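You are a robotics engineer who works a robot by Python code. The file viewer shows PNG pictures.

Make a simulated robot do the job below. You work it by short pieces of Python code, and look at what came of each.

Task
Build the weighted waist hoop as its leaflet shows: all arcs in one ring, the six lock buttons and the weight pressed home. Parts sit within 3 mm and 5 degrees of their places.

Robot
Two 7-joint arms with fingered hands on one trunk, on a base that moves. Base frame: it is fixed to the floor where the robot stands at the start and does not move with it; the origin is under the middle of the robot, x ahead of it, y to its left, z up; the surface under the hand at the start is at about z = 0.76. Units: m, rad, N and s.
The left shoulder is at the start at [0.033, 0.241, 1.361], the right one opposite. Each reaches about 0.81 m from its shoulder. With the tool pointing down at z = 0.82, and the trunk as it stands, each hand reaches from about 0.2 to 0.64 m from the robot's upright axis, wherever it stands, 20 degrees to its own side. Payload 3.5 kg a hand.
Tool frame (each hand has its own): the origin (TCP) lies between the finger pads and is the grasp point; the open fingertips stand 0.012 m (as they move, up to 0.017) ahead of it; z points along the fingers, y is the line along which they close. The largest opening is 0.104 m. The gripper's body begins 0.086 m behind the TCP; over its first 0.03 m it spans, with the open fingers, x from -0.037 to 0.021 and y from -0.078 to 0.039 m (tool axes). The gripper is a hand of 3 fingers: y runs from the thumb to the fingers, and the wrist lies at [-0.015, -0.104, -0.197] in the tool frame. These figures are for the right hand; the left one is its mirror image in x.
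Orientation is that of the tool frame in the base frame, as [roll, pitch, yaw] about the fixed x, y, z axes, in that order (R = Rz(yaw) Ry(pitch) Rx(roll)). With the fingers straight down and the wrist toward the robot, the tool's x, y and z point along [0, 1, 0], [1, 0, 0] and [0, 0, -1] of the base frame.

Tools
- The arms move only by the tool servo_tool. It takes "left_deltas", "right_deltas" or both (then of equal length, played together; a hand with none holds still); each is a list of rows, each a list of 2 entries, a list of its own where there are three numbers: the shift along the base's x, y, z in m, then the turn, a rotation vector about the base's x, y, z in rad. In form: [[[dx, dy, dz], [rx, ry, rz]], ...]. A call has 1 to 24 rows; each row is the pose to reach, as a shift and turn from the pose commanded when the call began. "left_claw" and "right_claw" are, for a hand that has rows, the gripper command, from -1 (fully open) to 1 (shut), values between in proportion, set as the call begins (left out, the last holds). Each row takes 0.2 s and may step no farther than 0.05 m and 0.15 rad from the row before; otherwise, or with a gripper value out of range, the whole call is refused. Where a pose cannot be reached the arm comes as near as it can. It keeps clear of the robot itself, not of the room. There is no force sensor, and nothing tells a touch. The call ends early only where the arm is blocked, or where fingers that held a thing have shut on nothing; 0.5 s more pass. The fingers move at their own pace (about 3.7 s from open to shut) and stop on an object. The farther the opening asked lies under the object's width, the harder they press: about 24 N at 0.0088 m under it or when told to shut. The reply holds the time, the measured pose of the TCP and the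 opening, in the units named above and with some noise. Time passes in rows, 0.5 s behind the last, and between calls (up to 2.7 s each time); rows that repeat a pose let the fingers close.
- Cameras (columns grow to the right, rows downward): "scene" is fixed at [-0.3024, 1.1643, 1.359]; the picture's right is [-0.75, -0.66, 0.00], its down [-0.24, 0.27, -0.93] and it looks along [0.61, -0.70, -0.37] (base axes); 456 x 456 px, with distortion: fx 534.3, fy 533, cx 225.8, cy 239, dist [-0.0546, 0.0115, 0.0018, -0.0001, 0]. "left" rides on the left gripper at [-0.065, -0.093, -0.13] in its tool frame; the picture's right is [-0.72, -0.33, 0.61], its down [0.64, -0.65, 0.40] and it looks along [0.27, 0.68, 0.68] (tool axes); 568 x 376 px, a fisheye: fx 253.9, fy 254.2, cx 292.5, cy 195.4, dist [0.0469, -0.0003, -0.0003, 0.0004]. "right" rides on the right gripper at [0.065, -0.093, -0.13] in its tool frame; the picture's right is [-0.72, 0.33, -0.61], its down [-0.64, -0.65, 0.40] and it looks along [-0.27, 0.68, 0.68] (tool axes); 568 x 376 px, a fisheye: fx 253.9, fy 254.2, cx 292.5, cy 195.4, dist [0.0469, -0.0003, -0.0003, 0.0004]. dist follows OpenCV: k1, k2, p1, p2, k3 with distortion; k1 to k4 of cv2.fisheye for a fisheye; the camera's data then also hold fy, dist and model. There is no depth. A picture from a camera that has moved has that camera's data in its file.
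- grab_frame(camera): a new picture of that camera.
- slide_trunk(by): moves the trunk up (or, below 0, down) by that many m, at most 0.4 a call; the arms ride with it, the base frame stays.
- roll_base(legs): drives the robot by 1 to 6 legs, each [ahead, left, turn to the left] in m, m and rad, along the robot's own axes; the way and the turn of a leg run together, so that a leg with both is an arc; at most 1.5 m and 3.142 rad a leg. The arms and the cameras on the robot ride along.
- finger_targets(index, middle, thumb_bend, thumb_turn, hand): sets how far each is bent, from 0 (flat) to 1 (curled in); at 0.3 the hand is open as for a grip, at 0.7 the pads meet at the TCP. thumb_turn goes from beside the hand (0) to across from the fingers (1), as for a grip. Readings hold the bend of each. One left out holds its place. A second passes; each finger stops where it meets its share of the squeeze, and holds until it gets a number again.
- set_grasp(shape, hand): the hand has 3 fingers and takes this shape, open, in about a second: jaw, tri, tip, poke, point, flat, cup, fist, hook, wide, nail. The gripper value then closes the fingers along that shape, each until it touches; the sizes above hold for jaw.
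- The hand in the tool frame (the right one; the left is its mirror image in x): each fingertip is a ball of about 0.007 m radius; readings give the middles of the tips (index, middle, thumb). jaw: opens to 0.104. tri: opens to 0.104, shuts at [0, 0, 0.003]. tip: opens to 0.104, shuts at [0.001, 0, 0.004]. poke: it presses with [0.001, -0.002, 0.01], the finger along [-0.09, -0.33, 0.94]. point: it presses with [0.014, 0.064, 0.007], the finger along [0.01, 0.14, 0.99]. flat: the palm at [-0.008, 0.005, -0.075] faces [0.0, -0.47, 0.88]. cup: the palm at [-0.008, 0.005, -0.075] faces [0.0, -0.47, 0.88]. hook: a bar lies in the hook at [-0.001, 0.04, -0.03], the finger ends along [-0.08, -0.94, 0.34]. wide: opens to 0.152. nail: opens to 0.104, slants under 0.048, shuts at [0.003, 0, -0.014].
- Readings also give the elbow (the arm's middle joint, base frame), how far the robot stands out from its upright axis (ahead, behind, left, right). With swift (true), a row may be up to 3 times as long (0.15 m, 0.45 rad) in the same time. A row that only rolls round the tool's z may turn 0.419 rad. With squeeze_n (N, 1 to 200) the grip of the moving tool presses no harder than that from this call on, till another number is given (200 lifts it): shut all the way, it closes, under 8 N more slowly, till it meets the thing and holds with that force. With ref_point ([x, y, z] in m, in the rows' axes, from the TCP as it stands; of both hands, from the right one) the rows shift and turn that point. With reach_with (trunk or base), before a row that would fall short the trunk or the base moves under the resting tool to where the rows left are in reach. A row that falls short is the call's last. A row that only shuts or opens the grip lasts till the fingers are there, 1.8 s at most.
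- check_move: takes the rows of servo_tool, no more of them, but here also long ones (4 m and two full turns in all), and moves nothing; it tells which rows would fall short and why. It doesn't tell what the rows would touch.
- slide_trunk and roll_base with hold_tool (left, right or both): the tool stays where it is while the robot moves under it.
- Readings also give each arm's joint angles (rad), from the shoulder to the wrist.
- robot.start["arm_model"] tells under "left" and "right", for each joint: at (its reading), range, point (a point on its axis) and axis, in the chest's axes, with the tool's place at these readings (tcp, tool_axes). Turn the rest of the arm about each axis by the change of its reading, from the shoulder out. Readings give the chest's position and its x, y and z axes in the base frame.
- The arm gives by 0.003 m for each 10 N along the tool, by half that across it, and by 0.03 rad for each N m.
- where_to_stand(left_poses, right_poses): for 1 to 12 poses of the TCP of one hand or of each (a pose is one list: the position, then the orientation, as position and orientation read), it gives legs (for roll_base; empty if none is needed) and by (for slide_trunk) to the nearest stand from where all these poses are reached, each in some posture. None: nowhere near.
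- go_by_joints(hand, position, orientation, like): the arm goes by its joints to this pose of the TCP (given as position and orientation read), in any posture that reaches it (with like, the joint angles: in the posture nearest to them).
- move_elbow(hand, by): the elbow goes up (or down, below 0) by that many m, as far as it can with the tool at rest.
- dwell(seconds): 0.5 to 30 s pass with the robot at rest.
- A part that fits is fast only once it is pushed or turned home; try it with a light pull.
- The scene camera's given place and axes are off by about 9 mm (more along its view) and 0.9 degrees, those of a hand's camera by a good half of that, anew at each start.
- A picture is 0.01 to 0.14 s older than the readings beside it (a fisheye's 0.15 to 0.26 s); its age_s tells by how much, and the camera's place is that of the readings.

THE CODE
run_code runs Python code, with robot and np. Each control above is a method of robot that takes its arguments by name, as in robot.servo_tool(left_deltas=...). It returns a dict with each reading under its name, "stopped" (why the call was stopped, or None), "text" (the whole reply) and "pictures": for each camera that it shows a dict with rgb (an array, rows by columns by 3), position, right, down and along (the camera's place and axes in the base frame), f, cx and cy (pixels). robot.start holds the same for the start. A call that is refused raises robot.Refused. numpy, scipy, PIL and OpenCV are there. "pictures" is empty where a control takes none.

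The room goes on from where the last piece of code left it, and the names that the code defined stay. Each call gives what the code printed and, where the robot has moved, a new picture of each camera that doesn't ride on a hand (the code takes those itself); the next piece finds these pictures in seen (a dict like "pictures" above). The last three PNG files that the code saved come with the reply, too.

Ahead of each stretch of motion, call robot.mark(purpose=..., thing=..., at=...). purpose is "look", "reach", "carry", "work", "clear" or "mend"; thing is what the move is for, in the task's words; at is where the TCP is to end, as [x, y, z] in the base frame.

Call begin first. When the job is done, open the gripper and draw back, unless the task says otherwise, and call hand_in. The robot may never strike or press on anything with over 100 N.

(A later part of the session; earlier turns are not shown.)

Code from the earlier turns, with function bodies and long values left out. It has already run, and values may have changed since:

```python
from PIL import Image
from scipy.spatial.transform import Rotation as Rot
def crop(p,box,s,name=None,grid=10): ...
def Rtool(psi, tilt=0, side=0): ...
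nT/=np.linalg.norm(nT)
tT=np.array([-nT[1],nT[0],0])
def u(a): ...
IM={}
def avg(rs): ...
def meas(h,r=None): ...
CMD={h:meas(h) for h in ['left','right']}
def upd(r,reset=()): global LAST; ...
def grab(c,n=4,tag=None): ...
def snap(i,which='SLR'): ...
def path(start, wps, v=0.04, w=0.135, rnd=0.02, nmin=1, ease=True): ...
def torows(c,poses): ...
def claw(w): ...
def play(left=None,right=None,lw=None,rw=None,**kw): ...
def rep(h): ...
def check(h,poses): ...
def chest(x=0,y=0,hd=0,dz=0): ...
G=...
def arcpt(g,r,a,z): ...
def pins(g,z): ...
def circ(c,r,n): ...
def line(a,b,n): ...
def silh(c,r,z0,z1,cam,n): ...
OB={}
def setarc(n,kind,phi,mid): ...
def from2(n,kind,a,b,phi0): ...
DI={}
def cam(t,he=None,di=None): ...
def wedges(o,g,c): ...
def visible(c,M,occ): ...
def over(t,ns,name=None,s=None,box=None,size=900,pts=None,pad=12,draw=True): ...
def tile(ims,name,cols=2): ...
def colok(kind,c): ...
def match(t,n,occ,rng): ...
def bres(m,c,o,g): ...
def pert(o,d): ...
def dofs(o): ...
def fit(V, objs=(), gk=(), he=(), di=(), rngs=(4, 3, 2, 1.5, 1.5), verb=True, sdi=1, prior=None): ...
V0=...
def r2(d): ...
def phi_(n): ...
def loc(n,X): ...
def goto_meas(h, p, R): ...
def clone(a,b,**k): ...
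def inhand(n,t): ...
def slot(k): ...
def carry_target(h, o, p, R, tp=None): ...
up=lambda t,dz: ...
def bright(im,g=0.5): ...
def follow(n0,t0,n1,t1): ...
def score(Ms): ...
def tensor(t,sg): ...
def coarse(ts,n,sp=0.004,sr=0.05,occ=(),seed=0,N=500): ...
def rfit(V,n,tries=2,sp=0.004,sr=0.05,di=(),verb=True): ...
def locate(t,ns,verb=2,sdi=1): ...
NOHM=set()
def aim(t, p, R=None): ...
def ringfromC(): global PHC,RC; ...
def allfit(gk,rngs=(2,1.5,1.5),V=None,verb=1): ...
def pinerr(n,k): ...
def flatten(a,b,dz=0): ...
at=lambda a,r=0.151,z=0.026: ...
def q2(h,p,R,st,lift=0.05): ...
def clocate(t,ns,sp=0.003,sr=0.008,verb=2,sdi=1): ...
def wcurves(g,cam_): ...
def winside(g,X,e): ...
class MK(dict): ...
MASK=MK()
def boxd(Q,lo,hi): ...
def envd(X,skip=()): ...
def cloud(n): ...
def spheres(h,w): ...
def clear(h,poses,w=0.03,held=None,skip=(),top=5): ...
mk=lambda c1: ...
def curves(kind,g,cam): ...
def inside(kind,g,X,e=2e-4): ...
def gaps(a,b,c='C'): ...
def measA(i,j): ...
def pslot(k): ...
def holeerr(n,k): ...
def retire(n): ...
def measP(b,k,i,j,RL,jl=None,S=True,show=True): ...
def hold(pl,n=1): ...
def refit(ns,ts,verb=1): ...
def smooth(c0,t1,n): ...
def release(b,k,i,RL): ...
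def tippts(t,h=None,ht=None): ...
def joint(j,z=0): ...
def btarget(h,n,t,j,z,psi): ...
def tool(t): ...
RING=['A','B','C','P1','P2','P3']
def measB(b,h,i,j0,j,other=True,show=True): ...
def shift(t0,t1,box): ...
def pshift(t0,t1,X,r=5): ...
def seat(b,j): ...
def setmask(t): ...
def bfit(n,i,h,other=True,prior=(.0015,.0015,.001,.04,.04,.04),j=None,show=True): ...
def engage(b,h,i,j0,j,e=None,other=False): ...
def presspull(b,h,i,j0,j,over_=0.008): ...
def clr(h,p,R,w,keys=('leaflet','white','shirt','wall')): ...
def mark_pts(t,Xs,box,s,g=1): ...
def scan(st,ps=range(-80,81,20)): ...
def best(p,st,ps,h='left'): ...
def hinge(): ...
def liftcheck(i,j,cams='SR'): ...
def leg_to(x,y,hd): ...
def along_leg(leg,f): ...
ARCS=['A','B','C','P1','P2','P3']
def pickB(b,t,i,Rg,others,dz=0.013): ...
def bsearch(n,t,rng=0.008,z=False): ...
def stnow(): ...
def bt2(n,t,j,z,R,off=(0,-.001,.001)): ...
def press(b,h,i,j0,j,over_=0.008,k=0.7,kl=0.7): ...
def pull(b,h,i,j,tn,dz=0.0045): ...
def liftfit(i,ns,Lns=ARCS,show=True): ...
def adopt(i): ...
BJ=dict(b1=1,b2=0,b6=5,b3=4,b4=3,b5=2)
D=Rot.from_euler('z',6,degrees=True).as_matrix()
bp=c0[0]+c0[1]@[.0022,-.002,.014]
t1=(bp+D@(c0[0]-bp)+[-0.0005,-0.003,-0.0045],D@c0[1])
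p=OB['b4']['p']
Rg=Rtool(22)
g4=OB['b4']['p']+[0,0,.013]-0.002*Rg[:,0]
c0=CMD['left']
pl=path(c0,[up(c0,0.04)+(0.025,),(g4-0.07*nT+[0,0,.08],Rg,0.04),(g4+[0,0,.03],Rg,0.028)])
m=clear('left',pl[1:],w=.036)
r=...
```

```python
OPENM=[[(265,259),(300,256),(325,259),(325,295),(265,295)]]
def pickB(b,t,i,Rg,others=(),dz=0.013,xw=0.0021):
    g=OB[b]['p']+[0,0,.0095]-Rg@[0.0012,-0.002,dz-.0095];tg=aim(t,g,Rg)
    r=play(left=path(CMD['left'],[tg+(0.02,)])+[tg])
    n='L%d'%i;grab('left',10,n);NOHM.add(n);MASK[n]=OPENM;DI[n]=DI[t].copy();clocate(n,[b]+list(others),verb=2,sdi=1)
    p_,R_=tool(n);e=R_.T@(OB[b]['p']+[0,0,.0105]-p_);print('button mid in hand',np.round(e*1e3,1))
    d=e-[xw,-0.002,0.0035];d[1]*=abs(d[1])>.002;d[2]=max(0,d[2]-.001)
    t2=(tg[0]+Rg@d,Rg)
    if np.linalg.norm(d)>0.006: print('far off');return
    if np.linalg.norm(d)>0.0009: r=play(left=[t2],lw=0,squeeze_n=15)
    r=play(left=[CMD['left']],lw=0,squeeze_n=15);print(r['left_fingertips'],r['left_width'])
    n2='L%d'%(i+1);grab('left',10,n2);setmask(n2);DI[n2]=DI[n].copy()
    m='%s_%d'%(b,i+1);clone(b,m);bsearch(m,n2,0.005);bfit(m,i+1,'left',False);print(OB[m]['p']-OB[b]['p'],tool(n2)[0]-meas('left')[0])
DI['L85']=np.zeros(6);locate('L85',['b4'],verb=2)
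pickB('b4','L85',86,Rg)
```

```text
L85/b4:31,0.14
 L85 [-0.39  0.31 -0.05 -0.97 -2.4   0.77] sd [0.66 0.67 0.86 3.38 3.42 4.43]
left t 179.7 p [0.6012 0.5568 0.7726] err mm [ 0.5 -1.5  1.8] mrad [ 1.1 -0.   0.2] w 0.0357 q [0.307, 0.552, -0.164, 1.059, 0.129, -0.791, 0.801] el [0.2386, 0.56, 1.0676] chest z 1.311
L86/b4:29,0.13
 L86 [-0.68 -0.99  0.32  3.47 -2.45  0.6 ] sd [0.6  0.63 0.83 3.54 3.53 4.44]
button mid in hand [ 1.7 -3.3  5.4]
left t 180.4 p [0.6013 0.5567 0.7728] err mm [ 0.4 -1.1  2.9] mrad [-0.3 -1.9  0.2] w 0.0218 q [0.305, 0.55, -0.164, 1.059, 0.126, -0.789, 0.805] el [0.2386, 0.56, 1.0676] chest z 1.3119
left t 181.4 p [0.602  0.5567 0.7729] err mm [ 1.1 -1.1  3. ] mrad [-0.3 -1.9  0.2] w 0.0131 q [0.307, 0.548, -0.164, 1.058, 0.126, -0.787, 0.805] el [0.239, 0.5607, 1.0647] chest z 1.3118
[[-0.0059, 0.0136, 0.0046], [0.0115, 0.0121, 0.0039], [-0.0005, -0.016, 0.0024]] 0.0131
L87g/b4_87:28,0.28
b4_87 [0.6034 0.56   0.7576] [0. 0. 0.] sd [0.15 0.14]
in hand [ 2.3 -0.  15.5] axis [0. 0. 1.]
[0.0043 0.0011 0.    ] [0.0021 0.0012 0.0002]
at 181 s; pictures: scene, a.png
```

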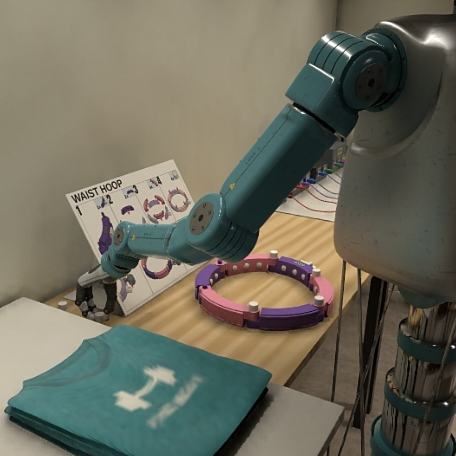

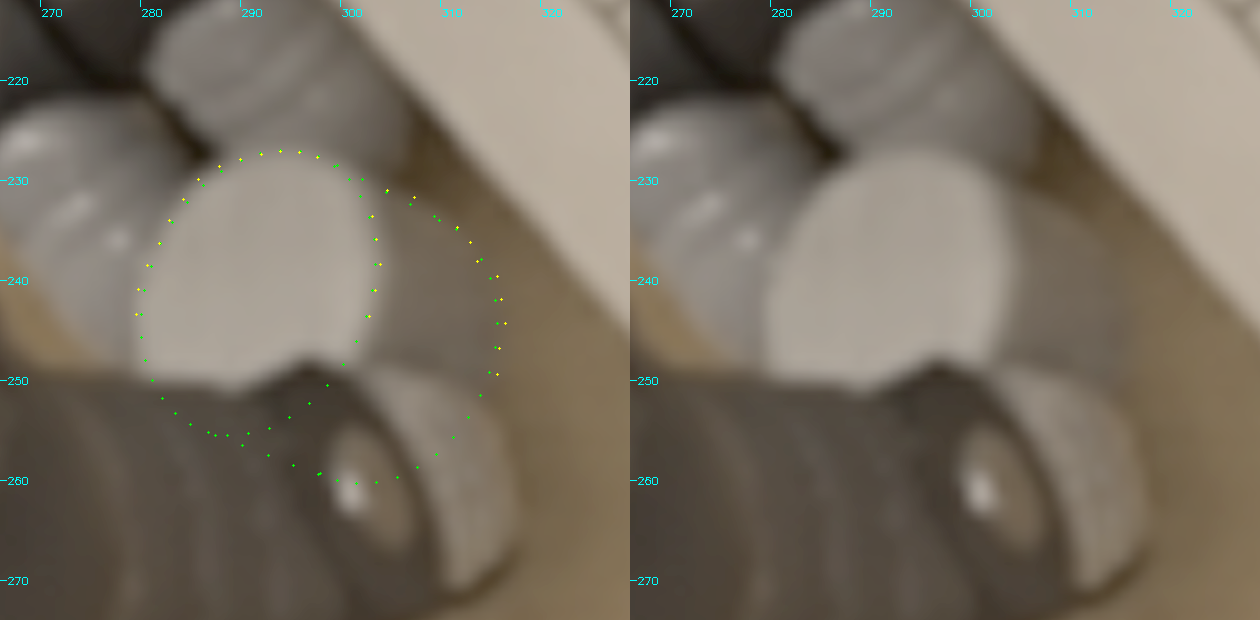

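```python
def ringfit(i,cams='SR',Lns=None):
    ts=[a+str(i) for a in cams]
    for t in ts:
        V0[t]=list(RING) if t[0]!='L' or Lns is None else Lns
        if t[0]=='R' and t not in DI:DI[t]=DI['R72'].copy()
        if t[0]!='S':locate(t,V0[t],verb=0,sdi=2)
    refit(RING,ts);hinge()
ringfit(85)
OB['b4_87']['flat']=False;retire('b4');bfit('b4_87',87,'left',False,show=False,prior=(.0015,.0015,.0015,.01,.01,.01))
print(' '.join('%d:%.2f'%(a,q2('left',joint(3,.053),Rtool(a),stnow(),.02)) for a in range(-60,41,10)))
t1=bt2('b4_87','L87',3,0.056,Rtool(-15),off=(0,-.001,0));c0=CMD['left']
pl=path(c0,[(c0[0]-0.02*nT+0.002*tT+[0,0,0.04],c0[1],0.028),(c0[0]-0.07*nT+[0,0,0.075],c0[1]),(t1[0]+[0,.01,0.028],t1[1]),t1+(0.018,)])
m=clear('left',pl,w=.013,held=('b4_87','L87'));r=check('left',pl);print(len(pl))
if 'every row is in reach' in r['text'] and m>0:
    robot.mark(purpose='carry',thing='lock button',at=t1[0].tolist())
    r=play(left=hold(pl));print(r['left_fingertips'])
    grab('left',10,'L88');snap(88,'RS')
    measB('b4','left',88,87,3,other=False)
    Image.fromarray(bright(over('L88',RING,box=[160,0,540,376]),.6)).save('b.png')
```

```text
S85/b1:43,0.23 R85/B:63,0.23 R85/b1:46,0.25
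A [0.5389 0.2848 0.7576] [ 0.    0.   28.61]
B [0.2726 0.2991 0.7576] [  0.     0.   143.26]
C [0.4016 0.0706 0.7576] [  0.     0.   -98.67]
P1 [0.5351 0.1338 0.7576] [  0.     0.   -30.75]
P2 [0.2708 0.1533 0.7576] [   0.      0.   -145.26]
P3 [0.4105 0.3642 0.7576] [ 0.   0.  87.4]
b1 [0.4786 0.0788 0.7978] [0. 0. 0.]
b2 [0.3297 0.102  0.7978] [0. 0. 0.]
b6 [0.2436 0.2264 0.7978] [0. 0. 0.]
b3 [0.3339 0.3473 0.7978] [0. 0. 0.]
hinge angles [np.float64(7.9), np.float64(-0.6), np.float64(-1.2), np.float64(-4.1), np.float64(11.5), np.float64(-13.4)]
centre [0.4049 0.2176] radii [137.7 157.1 152.6 147.5 148.  161.4]
L87g/b4_87:28,0.24
b4_87 [0.603  0.5595 0.7583] [ 0.13 -0.15 -0.  ] sd [0.6  0.73 0.97 8.5  9.57]
in hand [ 2.  -0.6 14.8] axis [-0.003 -0.002  1.   ]
-60:0.89 -50:0.83 -40:0.78 -30:0.74 -20:0.71 -10:0.70 0:0.70 10:0.72 20:0.66 30:0.56 40:0.52
clearance [('A', (0.008, 11, 48)), ('P3', (0.016, 11, 48)), ('leaflet', (0.017, 0, 8)), ('white', (0.037, 0, 4)), ('b5', (0.069, 0, 3))]
every row is in reach
left fingertips at the last pose, as now bent (base frame): [[0.497, 0.33, 0.825], [0.499, 0.347, 0.825], [0.469, 0.343, 0.826]]
12
left t 184.2 p [0.4843 0.3397 0.8283] err mm [-0.8 -0.5 -0.1] mrad [3.3 0.8 0. ] w 0.0131 q [0.101, 0.548, -0.44, 1.794, 0.143, -1.04, 0.639] el [0.1833, 0.57, 1.0476] chest z 1.3117
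[[-0.0059, 0.0136, 0.0046], [0.0115, 0.0121, 0.0039], [-0.0005, -0.016, 0.0024]]
if unmoved [ 1.56  0.09 58.07]
L88g/b4_88:28,0.14
b4_88 [0.4864 0.3407 0.8161] [  1.11  -1.59 -37.07] sd [ 0.7   0.24  0.76 18.57 21.71]
in hand [ 1.2 -0.6 14.4] axis [-0.034  0.001  0.999]
base-pin mm [ 1.33 -0.62 58.5 ]
at 184 s; pictures: scene, a.png, b.png
```

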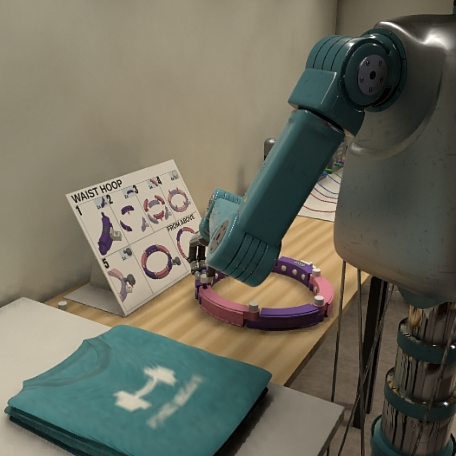

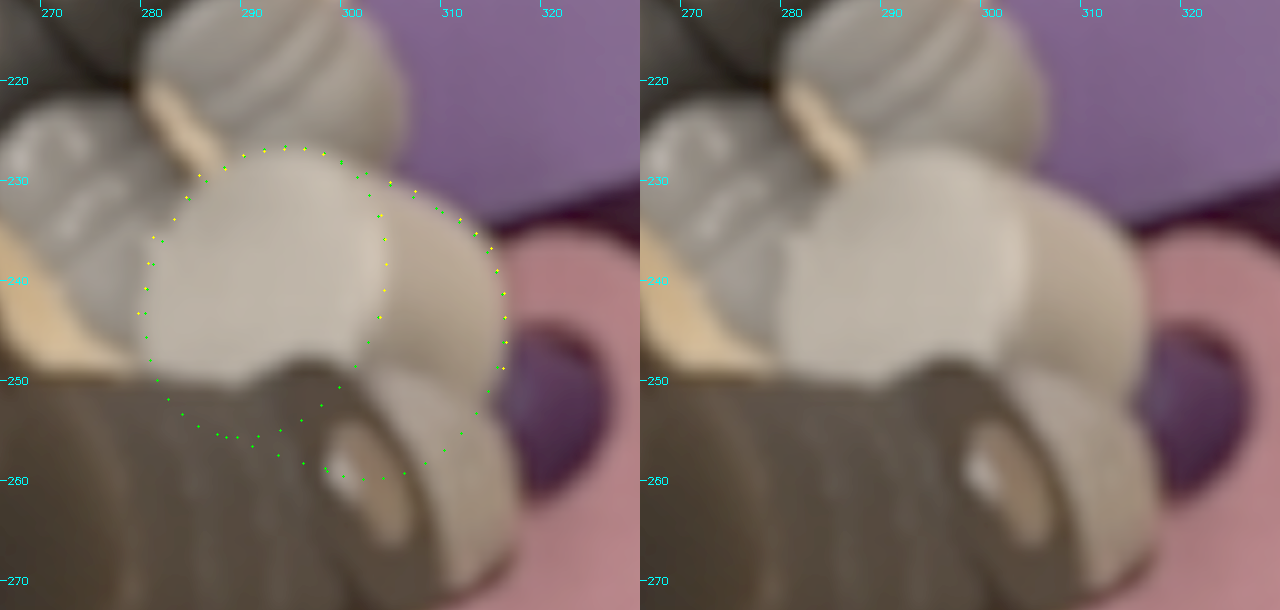

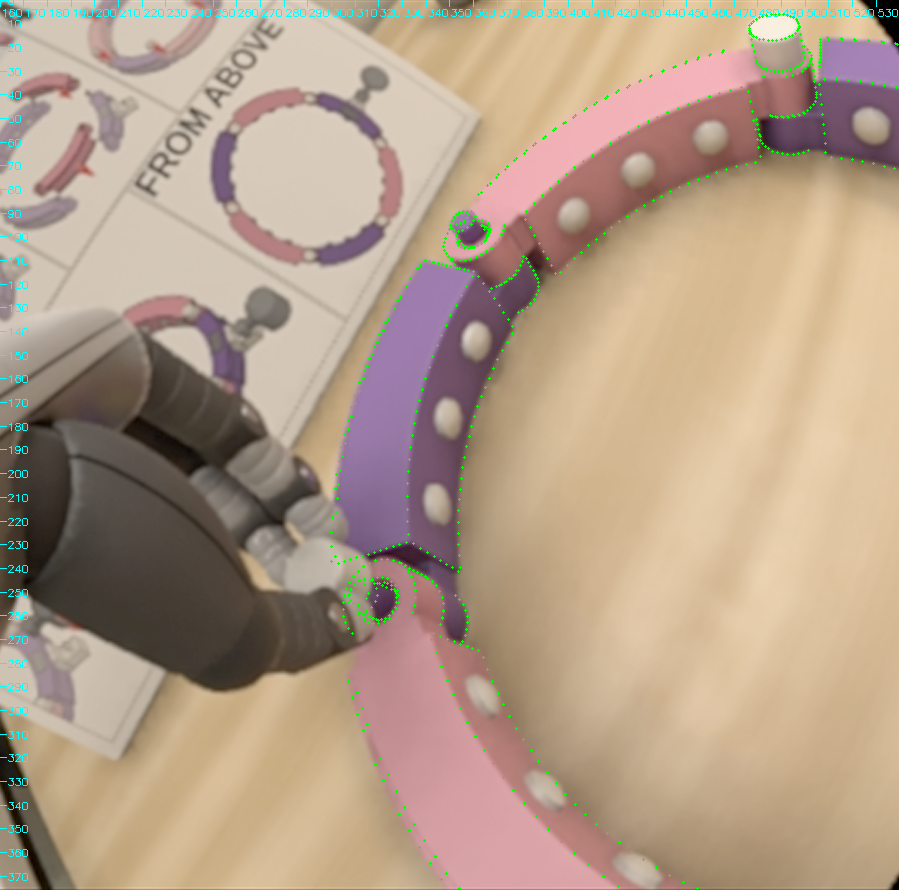

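```python
engage('b4','left',89,88,3,e=[0.0014,-0.0008,0.0583])
```

```text
left t 185.9 p [0.4822 0.3409 0.8143] err mm [-1.5 -0.1  0.2] mrad [1.1 0.1 0. ] w 0.0132 q [0.091, 0.538, -0.445, 1.756, 0.126, -0.997, 0.641] el [0.1796, 0.5697, 1.0457] chest z 1.3116
[[-0.0059, 0.0136, 0.0046], [0.0115, 0.0121, 0.0039], [-0.0005, -0.016, 0.0024]]
if unmoved [ 0.26 -0.01 45.69]
L89g/b4_89:26,0.19
b4_89 [0.4856 0.3413 0.8039] [  1.66  -3.45 -37.11] sd [ 0.71  0.25  0.74 19.75 24.28]
in hand [ 1.3 -0.4 13.8] axis [-0.065  0.013  0.998]
base-pin mm [ 0.51  0.01 46.32]
at 186 s; pictures: scene, a.png
```

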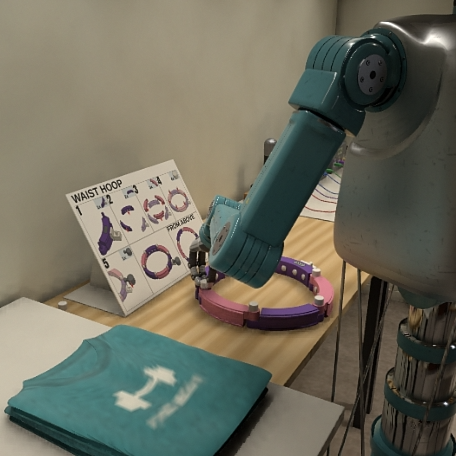

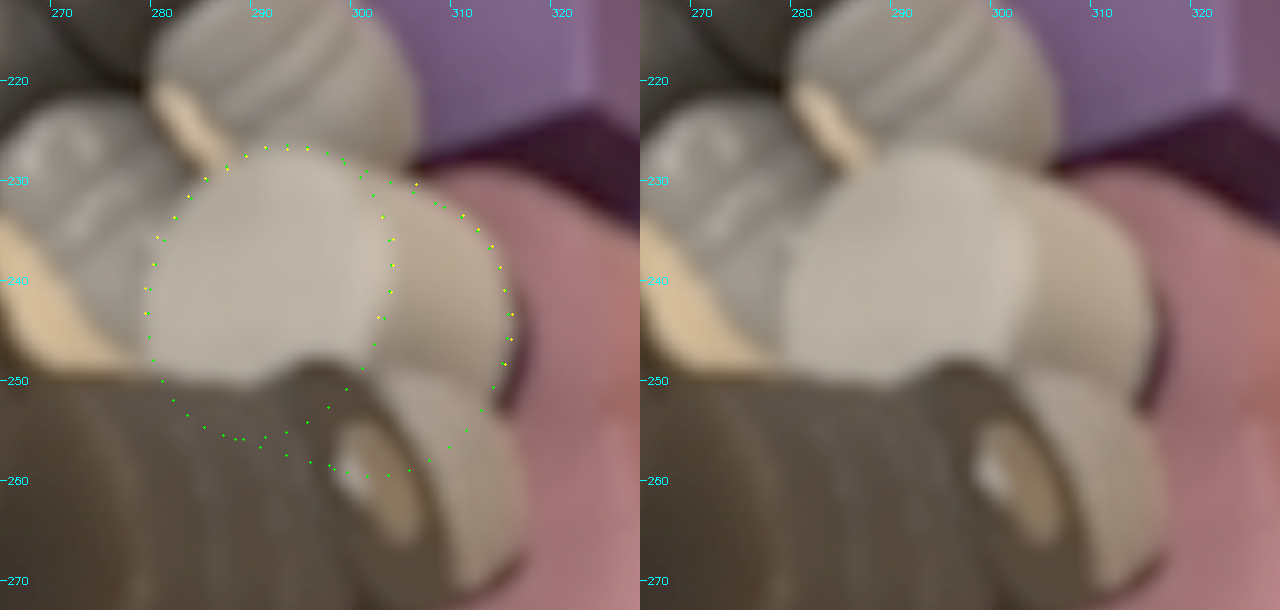

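```python
def press(b,h,i,j0,j,over_=0.008,k=0.7,kl=0.7,sq=17):
    a=h[0].upper();o=OB['%s_%d'%(b,j0)];z=o['p'][2]-G['zT'];c0=CMD[h];ez=np.clip(meas(h)[0][2]-c0[0][2]-0.001,0,0.003)
    D=Rot.from_rotvec(k*np.cross(o['R'][:,2],[0,0,1])).as_matrix()
    c1=carry_target(h,o,o['p']+kl*(joint(j,z)-o['p']),D@o['R'],tp=tool(a+str(j0))[0]);tn=up(c1,0.0402-z+ez)
    robot.mark(purpose='work',thing='lock button',at=tn[0].tolist())
    tp=up(tn,-over_);r=play(**{h:hold([(c1[0]+(tp[0]-c1[0])*f,c1[1]) for f in(.15,.45,.8,1)])},squeeze_n=sq);print(r[h+'_fingertips'])
    grab(h,8,a+str(i));snap(i,'S'+('R' if a=='L' else 'L'));measB(b,h,i,j0,j,other=False,show=False)
    return tn
tn=press('b4','left',90,89,3,k=0,kl=0,over_=0.0075)
if OB['b4_90']['p'][2]-G['zT']<0.0418:
    pull('b4','left',90,3,tn,dz=0.004);import shutil;shutil.copy('b.png','c.png');liftfit(91,['A','P3'],Lns=['A','P3','P1','C'])
```

```text
left t 187.2 p [0.4844 0.3383 0.8118] err mm [ 0.7 -2.7 11.3] mrad [-4.3 -4.6 -1. ] w 0.0149 q [0.094, 0.527, -0.445, 1.73, 0.12, -0.97, 0.639] el [0.1804, 0.5693, 1.0431] chest z 1.3115
[[-0.0069, 0.013, 0.0037], [0.0112, 0.0101, 0.0031], [-0.0011, -0.0158, 0.0019]]
if unmoved [ 1.37 -0.65 39.69]
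L90g/b4_90:27,0.18
b4_90 [0.4864 0.3407 0.798 ] [  2.02  -3.64 -37.25] sd [ 0.72  0.24  0.75 18.66 23.42]
in hand [ 1.4 -0.4 13.1] axis [-0.072  0.01   0.997]
base-pin mm [ 1.33 -0.58 40.38]
left t 188.2 p [0.4834 0.3383 0.8135] err mm [-0.3 -2.7  1.5] mrad [2.6 2.  0. ] w 0.0142 q [0.093, 0.529, -0.445, 1.745, 0.122, -0.991, 0.637] el [0.1801, 0.5659, 1.0448] chest z 1.3115
[[-0.0069, 0.013, 0.0037], [0.0118, 0.0117, 0.0033], [-0.0005, -0.0166, 0.0022]]
arc end shift in hand cam [0.47 0.38] if loose [2.74 1.53]
S91/A_91:20,0.44 S91/B_91:77,0.11 S91/C_91:88,0.10 S91/P2_91:74,0.15 S91/P3_91:57,0.14 R91/A_91:124,0.13 R91/B_91:64,0.20 R91/C_91:57,0.15 R91/P1_91:62,0.12 R91/P2_91:57,0.20 R91/P3_91:94,0.16 L91/A_91:118,0.14 L91/P3_91:70,0.17 L91/P1_91:114,0.12 L91/C_91:41,0.12
A_91 [0.5385 0.2855 0.7576] [-0.   -0.55 28.85] sd [0.51 0.49 0.41 3.47 3.64 3.23]
B_91 [0.2728 0.2992 0.7576] [  0.     0.   143.17] sd [0.37 0.47 5.06]
C_91 [0.4022 0.0705 0.7576] [  0.     0.   -98.54] sd [0.5  0.33 4.15]
P1_91 [0.5356 0.1343 0.7576] [  0.     0.   -30.39] sd [0.46 0.47 3.38]
P2_91 [0.2709 0.153  0.7576] [   0.      0.   -145.12] sd [0.41 0.58 5.21]
P3_91 [0.4098 0.3649 0.7576] [-0.11 -0.23 87.77] sd [0.52 0.39 0.32 4.52 4.36 2.87]
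 R91 [-0.08  2.29 -2.25  1.23 -1.08 -1.43] sd [1.05 0.8  0.91 1.95 1.83 1.82]
 L91 [ 0.22  0.31 -0.31 -0.91 -2.37 -0.83] sd [0.52 0.58 0.54 2.57 2.57 1.88]
A [[-0.4, 0.6, -0.2], [-1.0, 0.3, -0.2]]
B [[0.3, 0.1, 0.0], [0.1, 0.2, 0.0]]
C [[0.5, -0.2, 0.0], [0.5, 0.1, 0.0]]
P1 [[0.8, 0.2, 0.0], [-0.0, 0.7, 0.0]]
P2 [[-0.1, -0.4, 0.0], [0.2, -0.2, 0.0]]
P3 [[-0.7, 1.0, 0.1], [-0.7, -0.0, -0.2]]
at 188 s; pictures: scene, c.png, a.png, b.png
```

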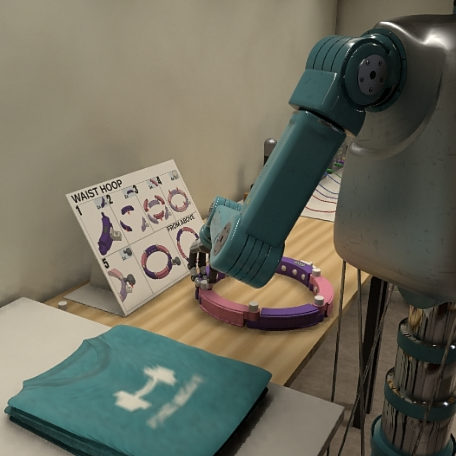

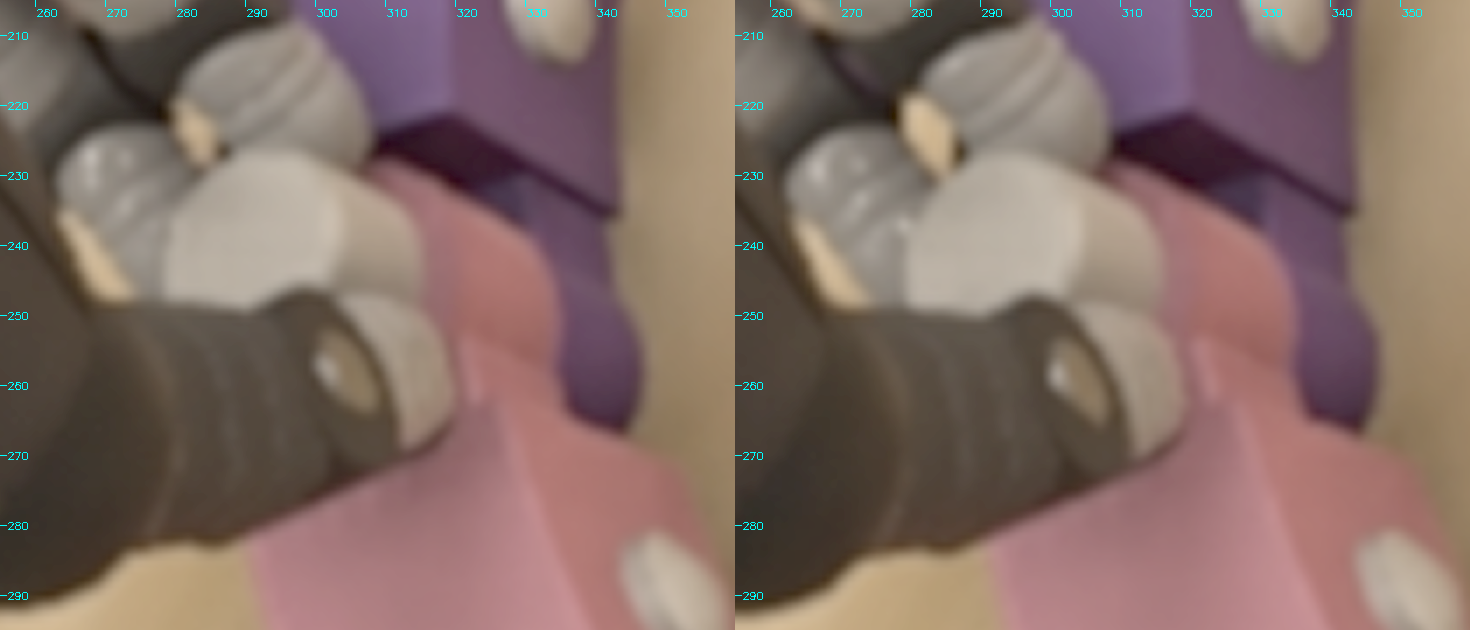

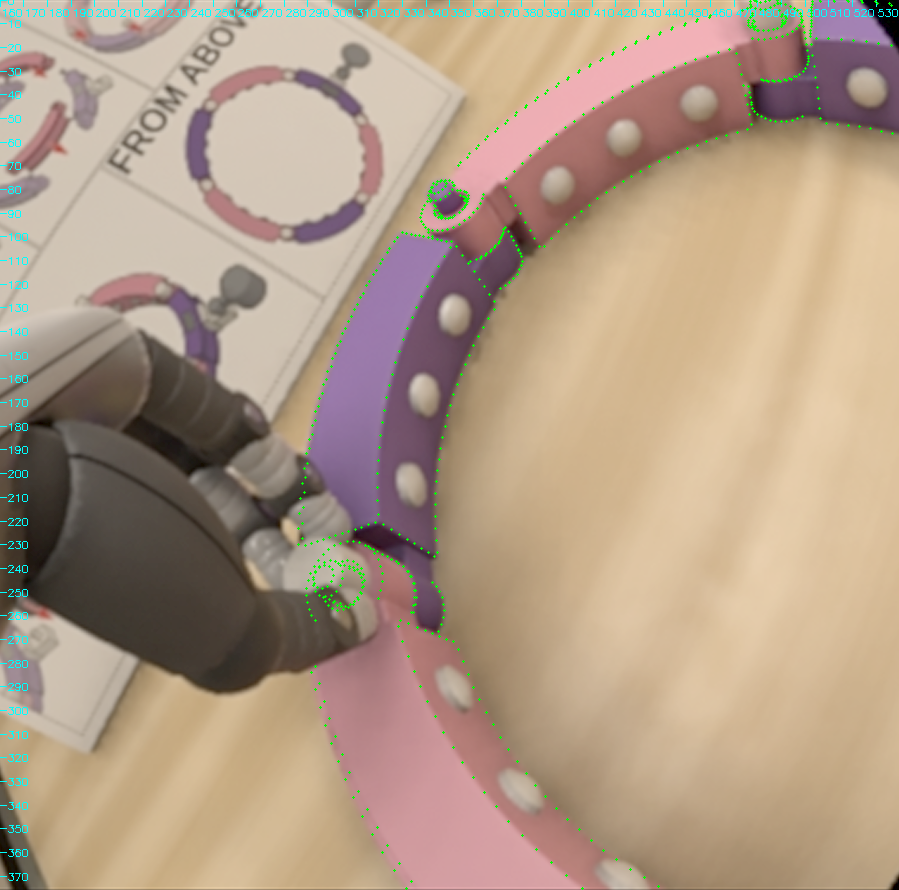

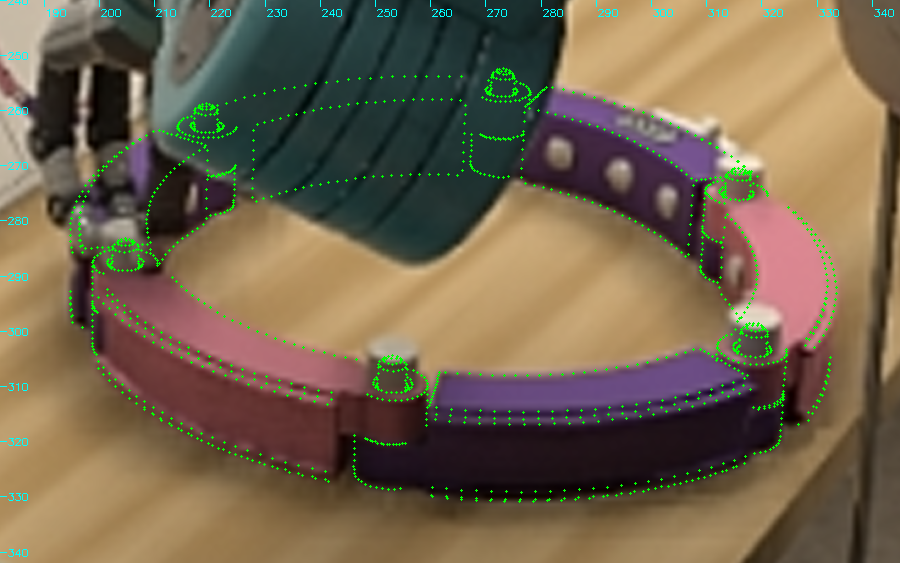

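```python
r=play(left=hold([up(tn,0.008)]));print(r['left_fingertips']);grab('left',8,'L92');snap(92,'SR')
tile([bright(crop(IM[t],[255,205,360,295],7),.6) for t in('L90','L92')],'c.png');liftfit(92,['A','P3'],Lns=['A','P3','P1','C'],show=False)
```

```text
left t 188.8 p [0.4835 0.3394 0.816 ] err mm [-0.2 -1.6 -0. ] mrad [4.5 1.5 0. ] w 0.0142 q [0.093, 0.534, -0.443, 1.759, 0.126, -1.005, 0.637] el [0.1802, 0.5683, 1.044] chest z 1.3116
[[-0.0069, 0.013, 0.0037], [0.0118, 0.0117, 0.0033], [-0.0005, -0.0166, 0.0022]]
S92/A_92:18,0.25 S92/B_92:80,0.12 S92/C_92:91,0.10 S92/P2_92:73,0.17 S92/P3_92:67,0.17 R92/A_92:123,0.13 R92/B_92:62,0.20 R92/C_92:58,0.15 R92/P1_92:63,0.13 R92/P2_92:57,0.23 R92/P3_92:91,0.18 L92/A_92:120,0.14 L92/P3_92:74,0.17 L92/P1_92:113,0.13 L92/C_92:46,0.11
A_92 [0.5382 0.2855 0.7578] [ 0.03 -0.56 28.92] sd [0.5  0.48 0.41 3.45 3.63 3.18]
B_92 [0.2726 0.2992 0.7576] [  0.     0.   143.19] sd [0.36 0.46 5.04]
C_92 [0.402  0.0705 0.7576] [  0.    0.  -98.6] sd [0.49 0.33 4.05]
P1_92 [0.5354 0.1342 0.7576] [  0.     0.   -30.45] sd [0.45 0.46 3.32]
P2_92 [0.2709 0.1532 0.7576] [   0.      0.   -145.22] sd [0.41 0.59 5.37]
P3_92 [0.4097 0.3649 0.7576] [ 0.04 -0.24 87.8 ] sd [0.51 0.39 0.31 4.57 4.21 2.78]
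 R92 [-0.16  2.27 -2.24  1.79 -0.85 -2.06] sd [1.04 0.8  0.91 1.95 1.81 1.78]
 L92 [ 1.   -0.12  1.14 -0.46 -0.4  -0.33] sd [0.51 0.56 0.54 2.52 2.56 1.81]
A [[-0.6, 0.6, -0.0], [-1.3, 0.2, 0.0]]
B [[0.1, 0.1, 0.0], [-0.0, 0.2, 0.0]]
C [[0.3, -0.2, -0.0], [0.4, 0.1, -0.0]]
P1 [[0.5, 0.1, 0.0], [-0.1, 0.5, 0.0]]
P2 [[-0.0, -0.1, 0.0], [0.1, -0.1, 0.0]]
P3 [[-0.6, 1.1, -0.2], [-0.7, 0.0, -0.1]]
at 189 s; pictures: scene, c.png
```

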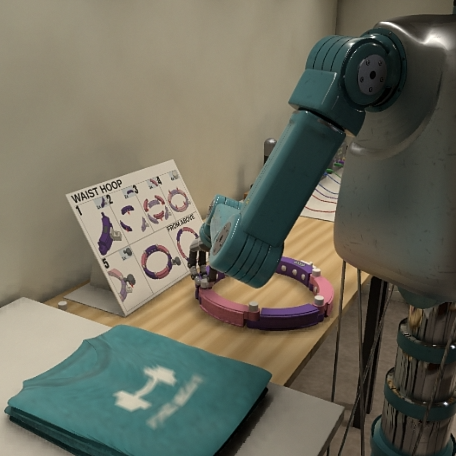

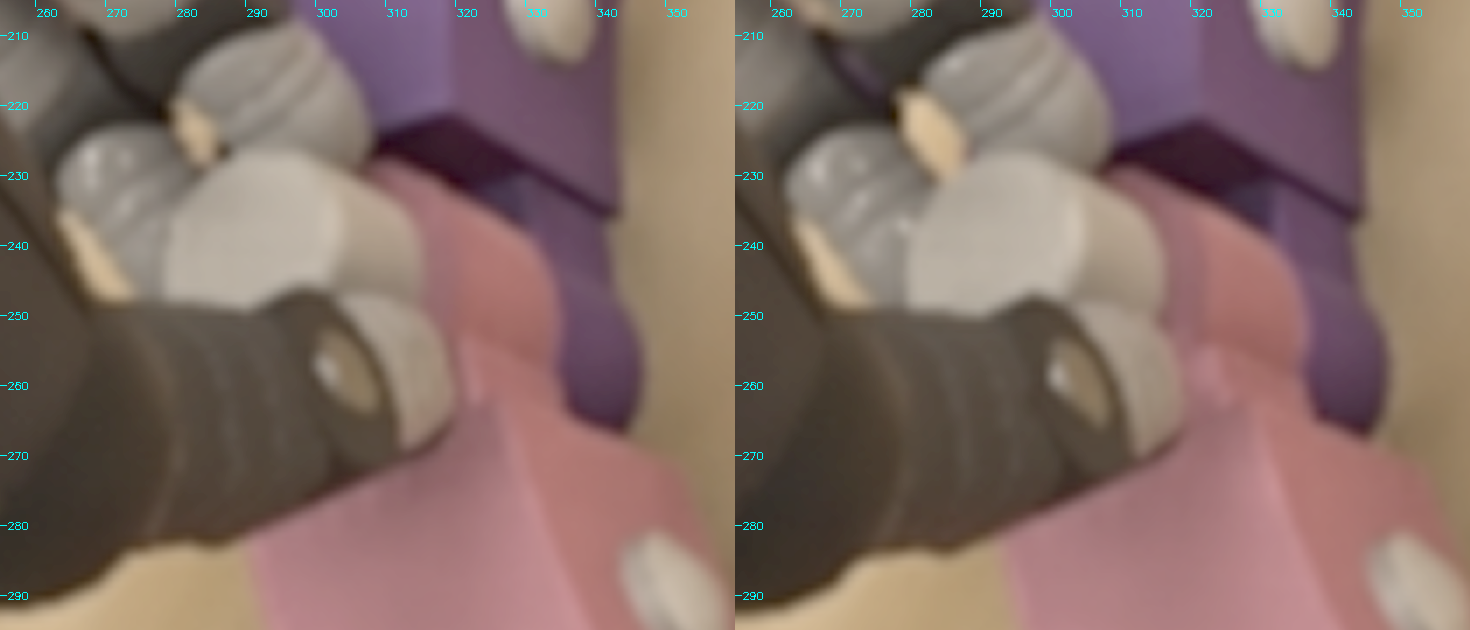

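```python
adopt(92);follow('b4_90','L90','b4_92','L92');bfit('b4_92',92,'left',False,j=3,show=False)
print(' '.join('%d:%.2f'%(a,q2('left',joint(3,.053),Rtool(a),stnow(),.02)) for a in (30,40,50,58,-100,-110,-122)))
c0=CMD['left'];r=play(left=hold(path(c0,[up(c0,0.013)+(0.007,)])))
grab('left',8,'L93');snap(93,'SR');measB('b4','left',93,92,3,other=False,show=False)
tile([bright(crop(IM[t],[255,205,360,295],7),.6) for t in('L92','L93')],'c.png')
```

```text
hinge angles [np.float64(8.1), np.float64(-0.6), np.float64(-1.1), np.float64(-4.6), np.float64(11.6), np.float64(-13.4)]
centre [0.4047 0.2177] radii [137.7 157.4 152.2 146.9 147.8 161.3]
L92g/b4_92:27,0.10
b4_92 [0.4838 0.3412 0.8019] [  2.45  -2.53 -36.99] sd [ 0.69  0.24  0.73 18.07 21.42]
in hand [ 1.1 -1.2 13.2] axis [-0.061 -0.008  0.998]
base-pin mm [-0.   -0.34 44.26]
30:0.56 40:0.52 50:0.46 58:0.47 -100:0.96 -110:0.86 -122:0.73
left t 190.0 p [0.4834 0.3405 0.8293] err mm [-0.3 -0.5  0.3] mrad [2.6 2.  0. ] w 0.0142 q [0.094, 0.548, -0.433, 1.803, 0.143, -1.044, 0.635] el [0.1846, 0.5729, 1.0511] chest z 1.3116
if unmoved [-0.61 -0.6  58.34]
L93g/b4_93:26,0.12
b4_93 [0.4828 0.3408 0.8163] [  2.5   -2.52 -36.91] sd [ 0.69  0.24  0.73 17.9  23.63]
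in hand [ 0.9 -1.5 12.8] axis [-0.061 -0.009  0.998]
base-pin mm [-0.94 -0.69 58.68]
at 190 s; pictures: scene, c.png
```

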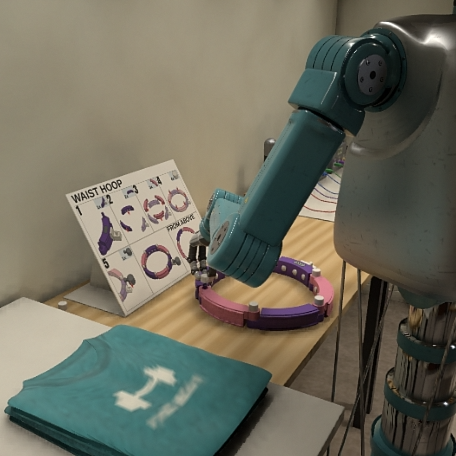

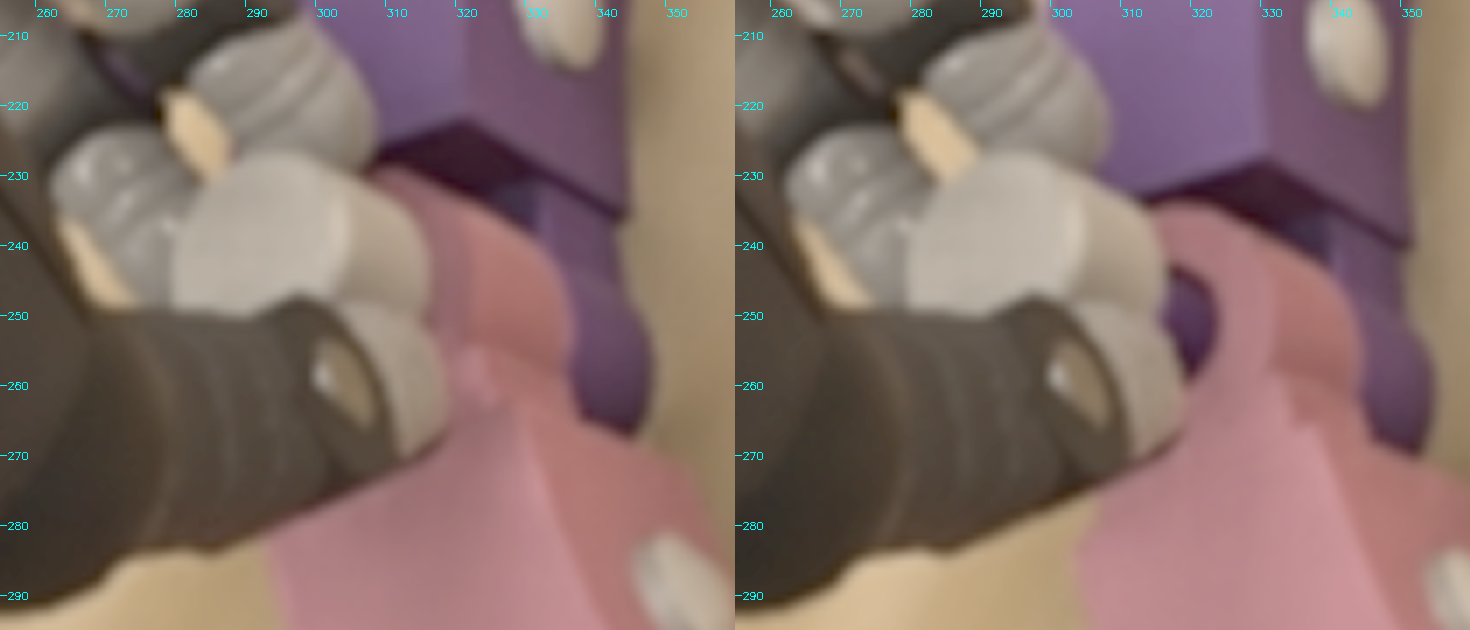

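```python
c0=CMD['left'];t1=(c0[0]+[0.0004,0.0004,-0.006],c0[1]);t2=up(t1,-0.0105)
robot.mark(purpose='work',thing='lock button',at=t2[0].tolist())
r=play(left=hold(path(c0,[t1+(0.006,),t2+(0.005,)])));grab('left',8,'L94');measB('b4','left',94,93,3,other=False,show=False)
if OB['b4_94']['p'][2]-G['zT']<0.0445:
    r=play(left=[t2],lw=0.029);t3=up(t2,0.0028);r=play(left=hold([t3]));print(r['left_fingertips'])
    grab('left',10,'L95');NOHM.add('L95');MASK['L95']=OPENM+MASK['L94'][1:];clocate('L95',RING,verb=0,sdi=2)
    OB['b4_95']=dict(kind='button',p=joint(3,0.041),R=np.eye(3),flat=False);bfit('b4_95',95,'left',False,j=3)
```

```text
left t 191.3 p [0.4838 0.3401 0.8135] err mm [-0.3 -1.3  1. ] mrad [2.6 2.  0. ] w 0.0151 q [0.091, 0.527, -0.442, 1.745, 0.122, -0.991, 0.634] el [0.1799, 0.5647, 1.0478] chest z 1.3116
if unmoved [-0.26 -0.19 44.08]
L94g/b4_94:26,0.17
b4_94 [0.4833 0.3413 0.8018] [  3.04  -2.88 -37.03] sd [ 0.69  0.24  0.74 17.62 23.68]
in hand [ 0.8 -1.7 12.8] axis [-0.072 -0.012  0.997]
base-pin mm [-0.5  -0.27 44.16]
left t 192.5 p [0.4838 0.3403 0.8135] err mm [-0.3 -1.1  1. ] mrad [4.5 1.5 0. ] w 0.028 q [0.091, 0.529, -0.442, 1.745, 0.122, -0.991, 0.634] el [0.1799, 0.5647, 1.0478] chest z 1.3116
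left t 193.0 p [0.4832 0.3394 0.8155] err mm [-0.9 -2.   0.2] mrad [4.5 1.5 0. ] w 0.0284 q [0.091, 0.531, -0.44, 1.756, 0.126, -1.002, 0.634] el [0.178, 0.5685, 1.046] chest z 1.3116
[[-0.0064, 0.0211, 0.0041], [0.0121, 0.0214, 0.0043], [-0.0001, -0.0224, 0.0027]]
L95g/b4_95:39,0.13
b4_95 [0.4837 0.3412 0.7992] [ 0.86 -1.28 -0.01] sd [ 0.59  0.23  0.63 16.18 13.68]
in hand [ 1.  -1.2 14. ] axis [-0.022 -0.015  1.   ]
base-pin mm [-0.02 -0.34 41.58]
at 193 s; pictures: scene, a.png
```

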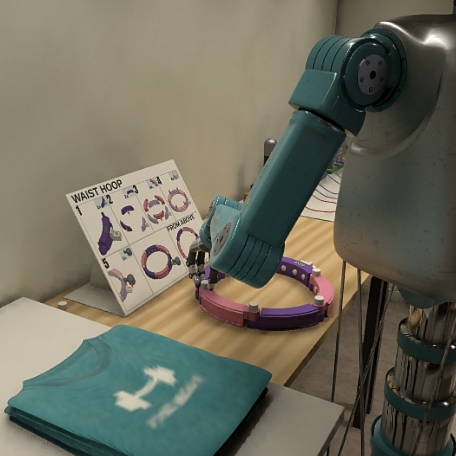

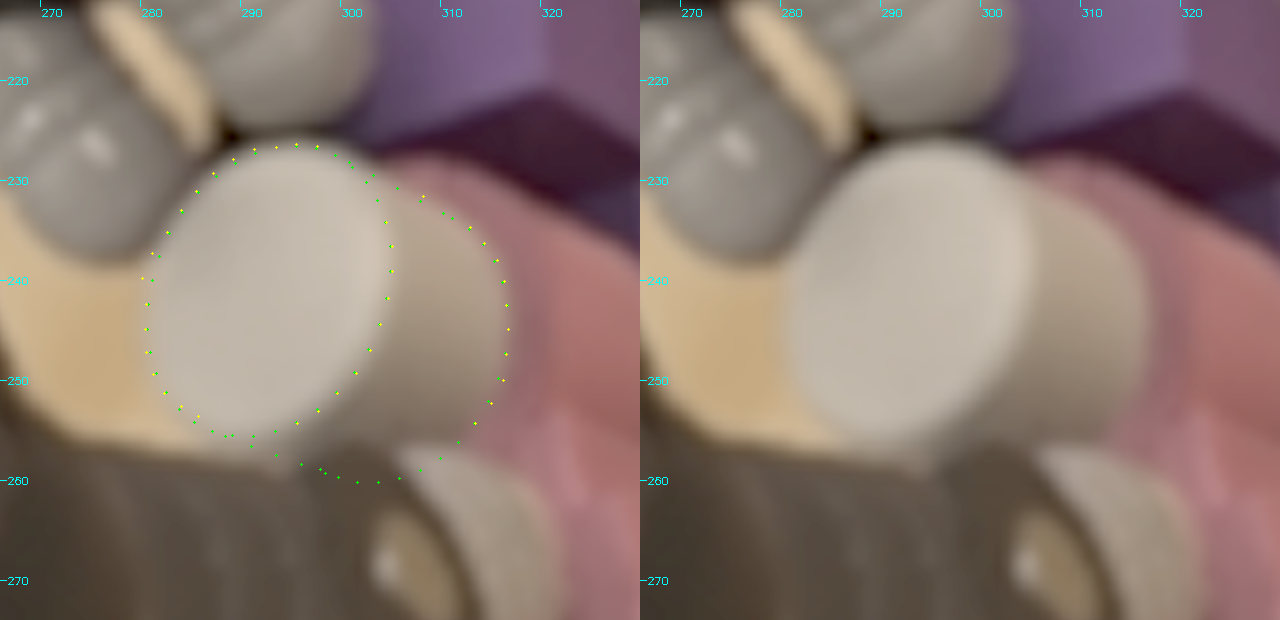

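```python
c0=CMD['left'];t4=(c0[0]+c0[1]@[-0.0005,0,-0.001],c0[1])
r=play(left=[t4],lw=0,squeeze_n=200);r=play(left=[t4],lw=0);print(r['left_fingertips'])
grab('left',10,'L96');measB('b4','left',96,95,3,other=False,show=True)
```

```text
left t 193.7 p [0.4838 0.3397 0.817 ] err mm [-0.2 -1.3  0.7] mrad [2.1 0.1 0. ] w 0.0148 q [0.091, 0.532, -0.438, 1.761, 0.127, -1.005, 0.634] el [0.1815, 0.5691, 1.0457] chest z 1.3116
left t 194.5 p [0.4836 0.3397 0.8168] err mm [-0.4 -1.3  0.5] mrad [2.6 2.  0. ] w 0.0163 q [0.091, 0.532, -0.44, 1.759, 0.127, -1.005, 0.634] el [0.1815, 0.5691, 1.0457] chest z 1.3116
[[-0.0059, 0.0144, 0.0038], [0.011, 0.01, 0.0043], [-0.0001, -0.0156, 0.0021]]
if unmoved [ 1.1   0.06 45.39]
L96g/b4_96:25,0.62
b4_96 [0.4843 0.3411 0.8027] [ 1.27  0.11 -0.17] sd [ 0.83  0.34  0.82 23.84 28.42]
in hand [ 0.3 -1.6 14.3] axis [ 0.002 -0.022  1.   ]
base-pin mm [ 0.56 -0.45 45.07]
at 194 s; pictures: scene, a.png
```

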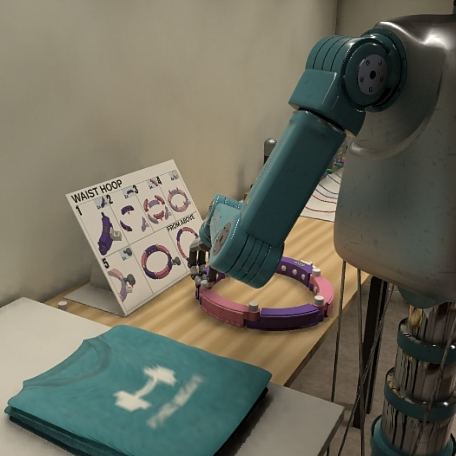

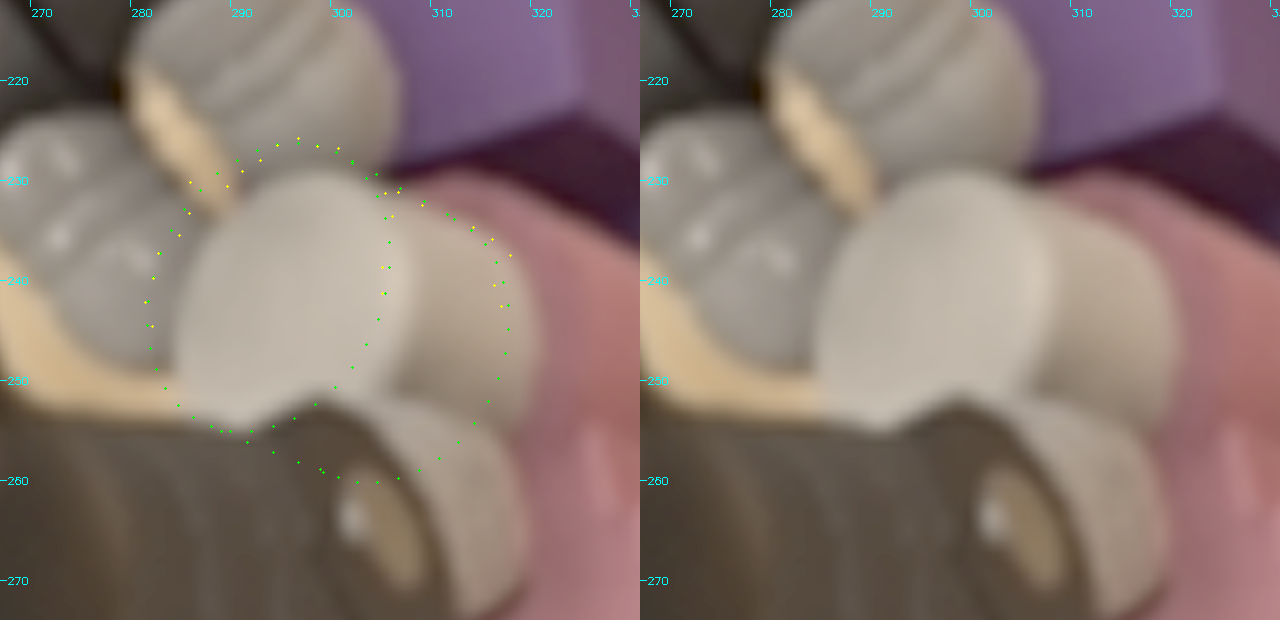

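```python
clone('b4_95','b4_96');bfit('b4_96',96,'left',False,j=3,show=False)
tn=press('b4','left',97,96,3,k=0,kl=0,over_=0.009,sq=200)
pull('b4','left',97,3,tn,dz=0.0045);shutil.copy('b.png','c.png');liftfit(98,['A','P3'],Lns=['A','P3','P1','C'],show=False)
```

```text
L96g/b4_96:28,0.16
b4_96 [0.4836 0.3411 0.7994] [-2.93 -0.38  0.05] sd [ 0.65  0.23  0.74 17.37 23.19]
in hand [ 0.2 -2.3 17.6] axis [-0.007  0.051  0.999]
base-pin mm [-0.12 -0.45 41.76]
left t 195.6 p [0.4844 0.3385 0.8142] err mm [ 0.4 -2.5  8.4] mrad [-1.3 -8.6 -1. ] w 0.0137 q [0.091, 0.525, -0.44, 1.744, 0.117, -0.983, 0.634] el [0.1798, 0.569, 1.0411] chest z 1.3119
[[-0.0057, 0.0115, 0.0033], [0.012, 0.01, 0.0036], [-0.0001, -0.0156, 0.0021]]
if unmoved [-0.34 -1.29 39.28]
L97g/b4_97:25,0.12
b4_97 [0.4848 0.3416 0.7974] [-1.38 -2.51  0.14] sd [ 0.7   0.24  0.76 19.18 26.01]
in hand [ 1.8 -1.3 17.1] axis [-0.044  0.024  0.999]
base-pin mm [ 1.02  0.09 39.83]
left t 196.6 p [0.484  0.3403 0.8195] err mm [ 0.  -0.7  0.2] mrad [3.3 0.8 1. ] w 0.0145 q [0.089, 0.534, -0.435, 1.768, 0.129, -1.012, 0.632] el [0.1815, 0.5703, 1.0474] chest z 1.3115
[[-0.006, 0.013, 0.0042], [0.0106, 0.0107, 0.0032], [0.0001, -0.0159, 0.0029]]
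arc end shift in hand cam [0.96 0.18] if loose [2.67 1.47]
S98/A_98:24,0.37 S98/B_98:79,0.09 S98/C_98:89,0.10 S98/P2_98:73,0.16 S98/P3_98:65,0.18 R98/A_98:125,0.12 R98/B_98:63,0.24 R98/C_98:58,0.13 R98/P1_98:66,0.14 R98/P2_98:59,0.18 R98/P3_98:95,0.19 L98/A_98:113,0.11 L98/P3_98:73,0.17 L98/P1_98:114,0.14 L98/C_98:44,0.13
A_98 [0.5368 0.2857 0.7586] [ 0.6  -0.12 28.19] sd [0.49 0.49 0.41 3.55 3.59 3.23]
B_98 [0.2726 0.2992 0.7576] [  0.     0.   143.43] sd [0.36 0.46 5.05]
C_98 [0.402  0.0704 0.7576] [  0.     0.   -98.53] sd [0.51 0.33 4.12]
P1_98 [0.535  0.134  0.7576] [  0.     0.   -30.21] sd [0.46 0.47 3.33]
P2_98 [0.2709 0.153  0.7576] [   0.      0.   -145.23] sd [0.4  0.58 5.21]
P3_98 [0.4093 0.3648 0.7584] [-0.63  0.23 87.81] sd [0.49 0.39 0.32 4.52 4.12 2.78]
 R98 [-0.33  2.07 -1.9   2.01 -0.1  -0.4 ] sd [1.04 0.81 0.9  1.96 1.81 1.8 ]
 L98 [ 0.17 -0.23  1.55 -3.07 -2.79  2.29] sd [0.5  0.57 0.54 2.52 2.56 1.82]
A [[-1.9, -0.2, 0.2], [-0.2, 0.7, 1.8]]
B [[-0.3, 0.2, 0.0], [0.3, -0.1, 0.0]]
C [[-0.0, -0.2, -0.0], [-0.0, -0.1, -0.0]]
P1 [[-0.1, -0.4, 0.0], [-0.7, -0.1, 0.0]]
P2 [[0.0, -0.1, 0.0], [-0.0, -0.1, 0.0]]
P3 [[-0.9, 0.2, 1.8], [-0.9, 0.2, 0.1]]
at 197 s; pictures: scene, b.png, c.png
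```

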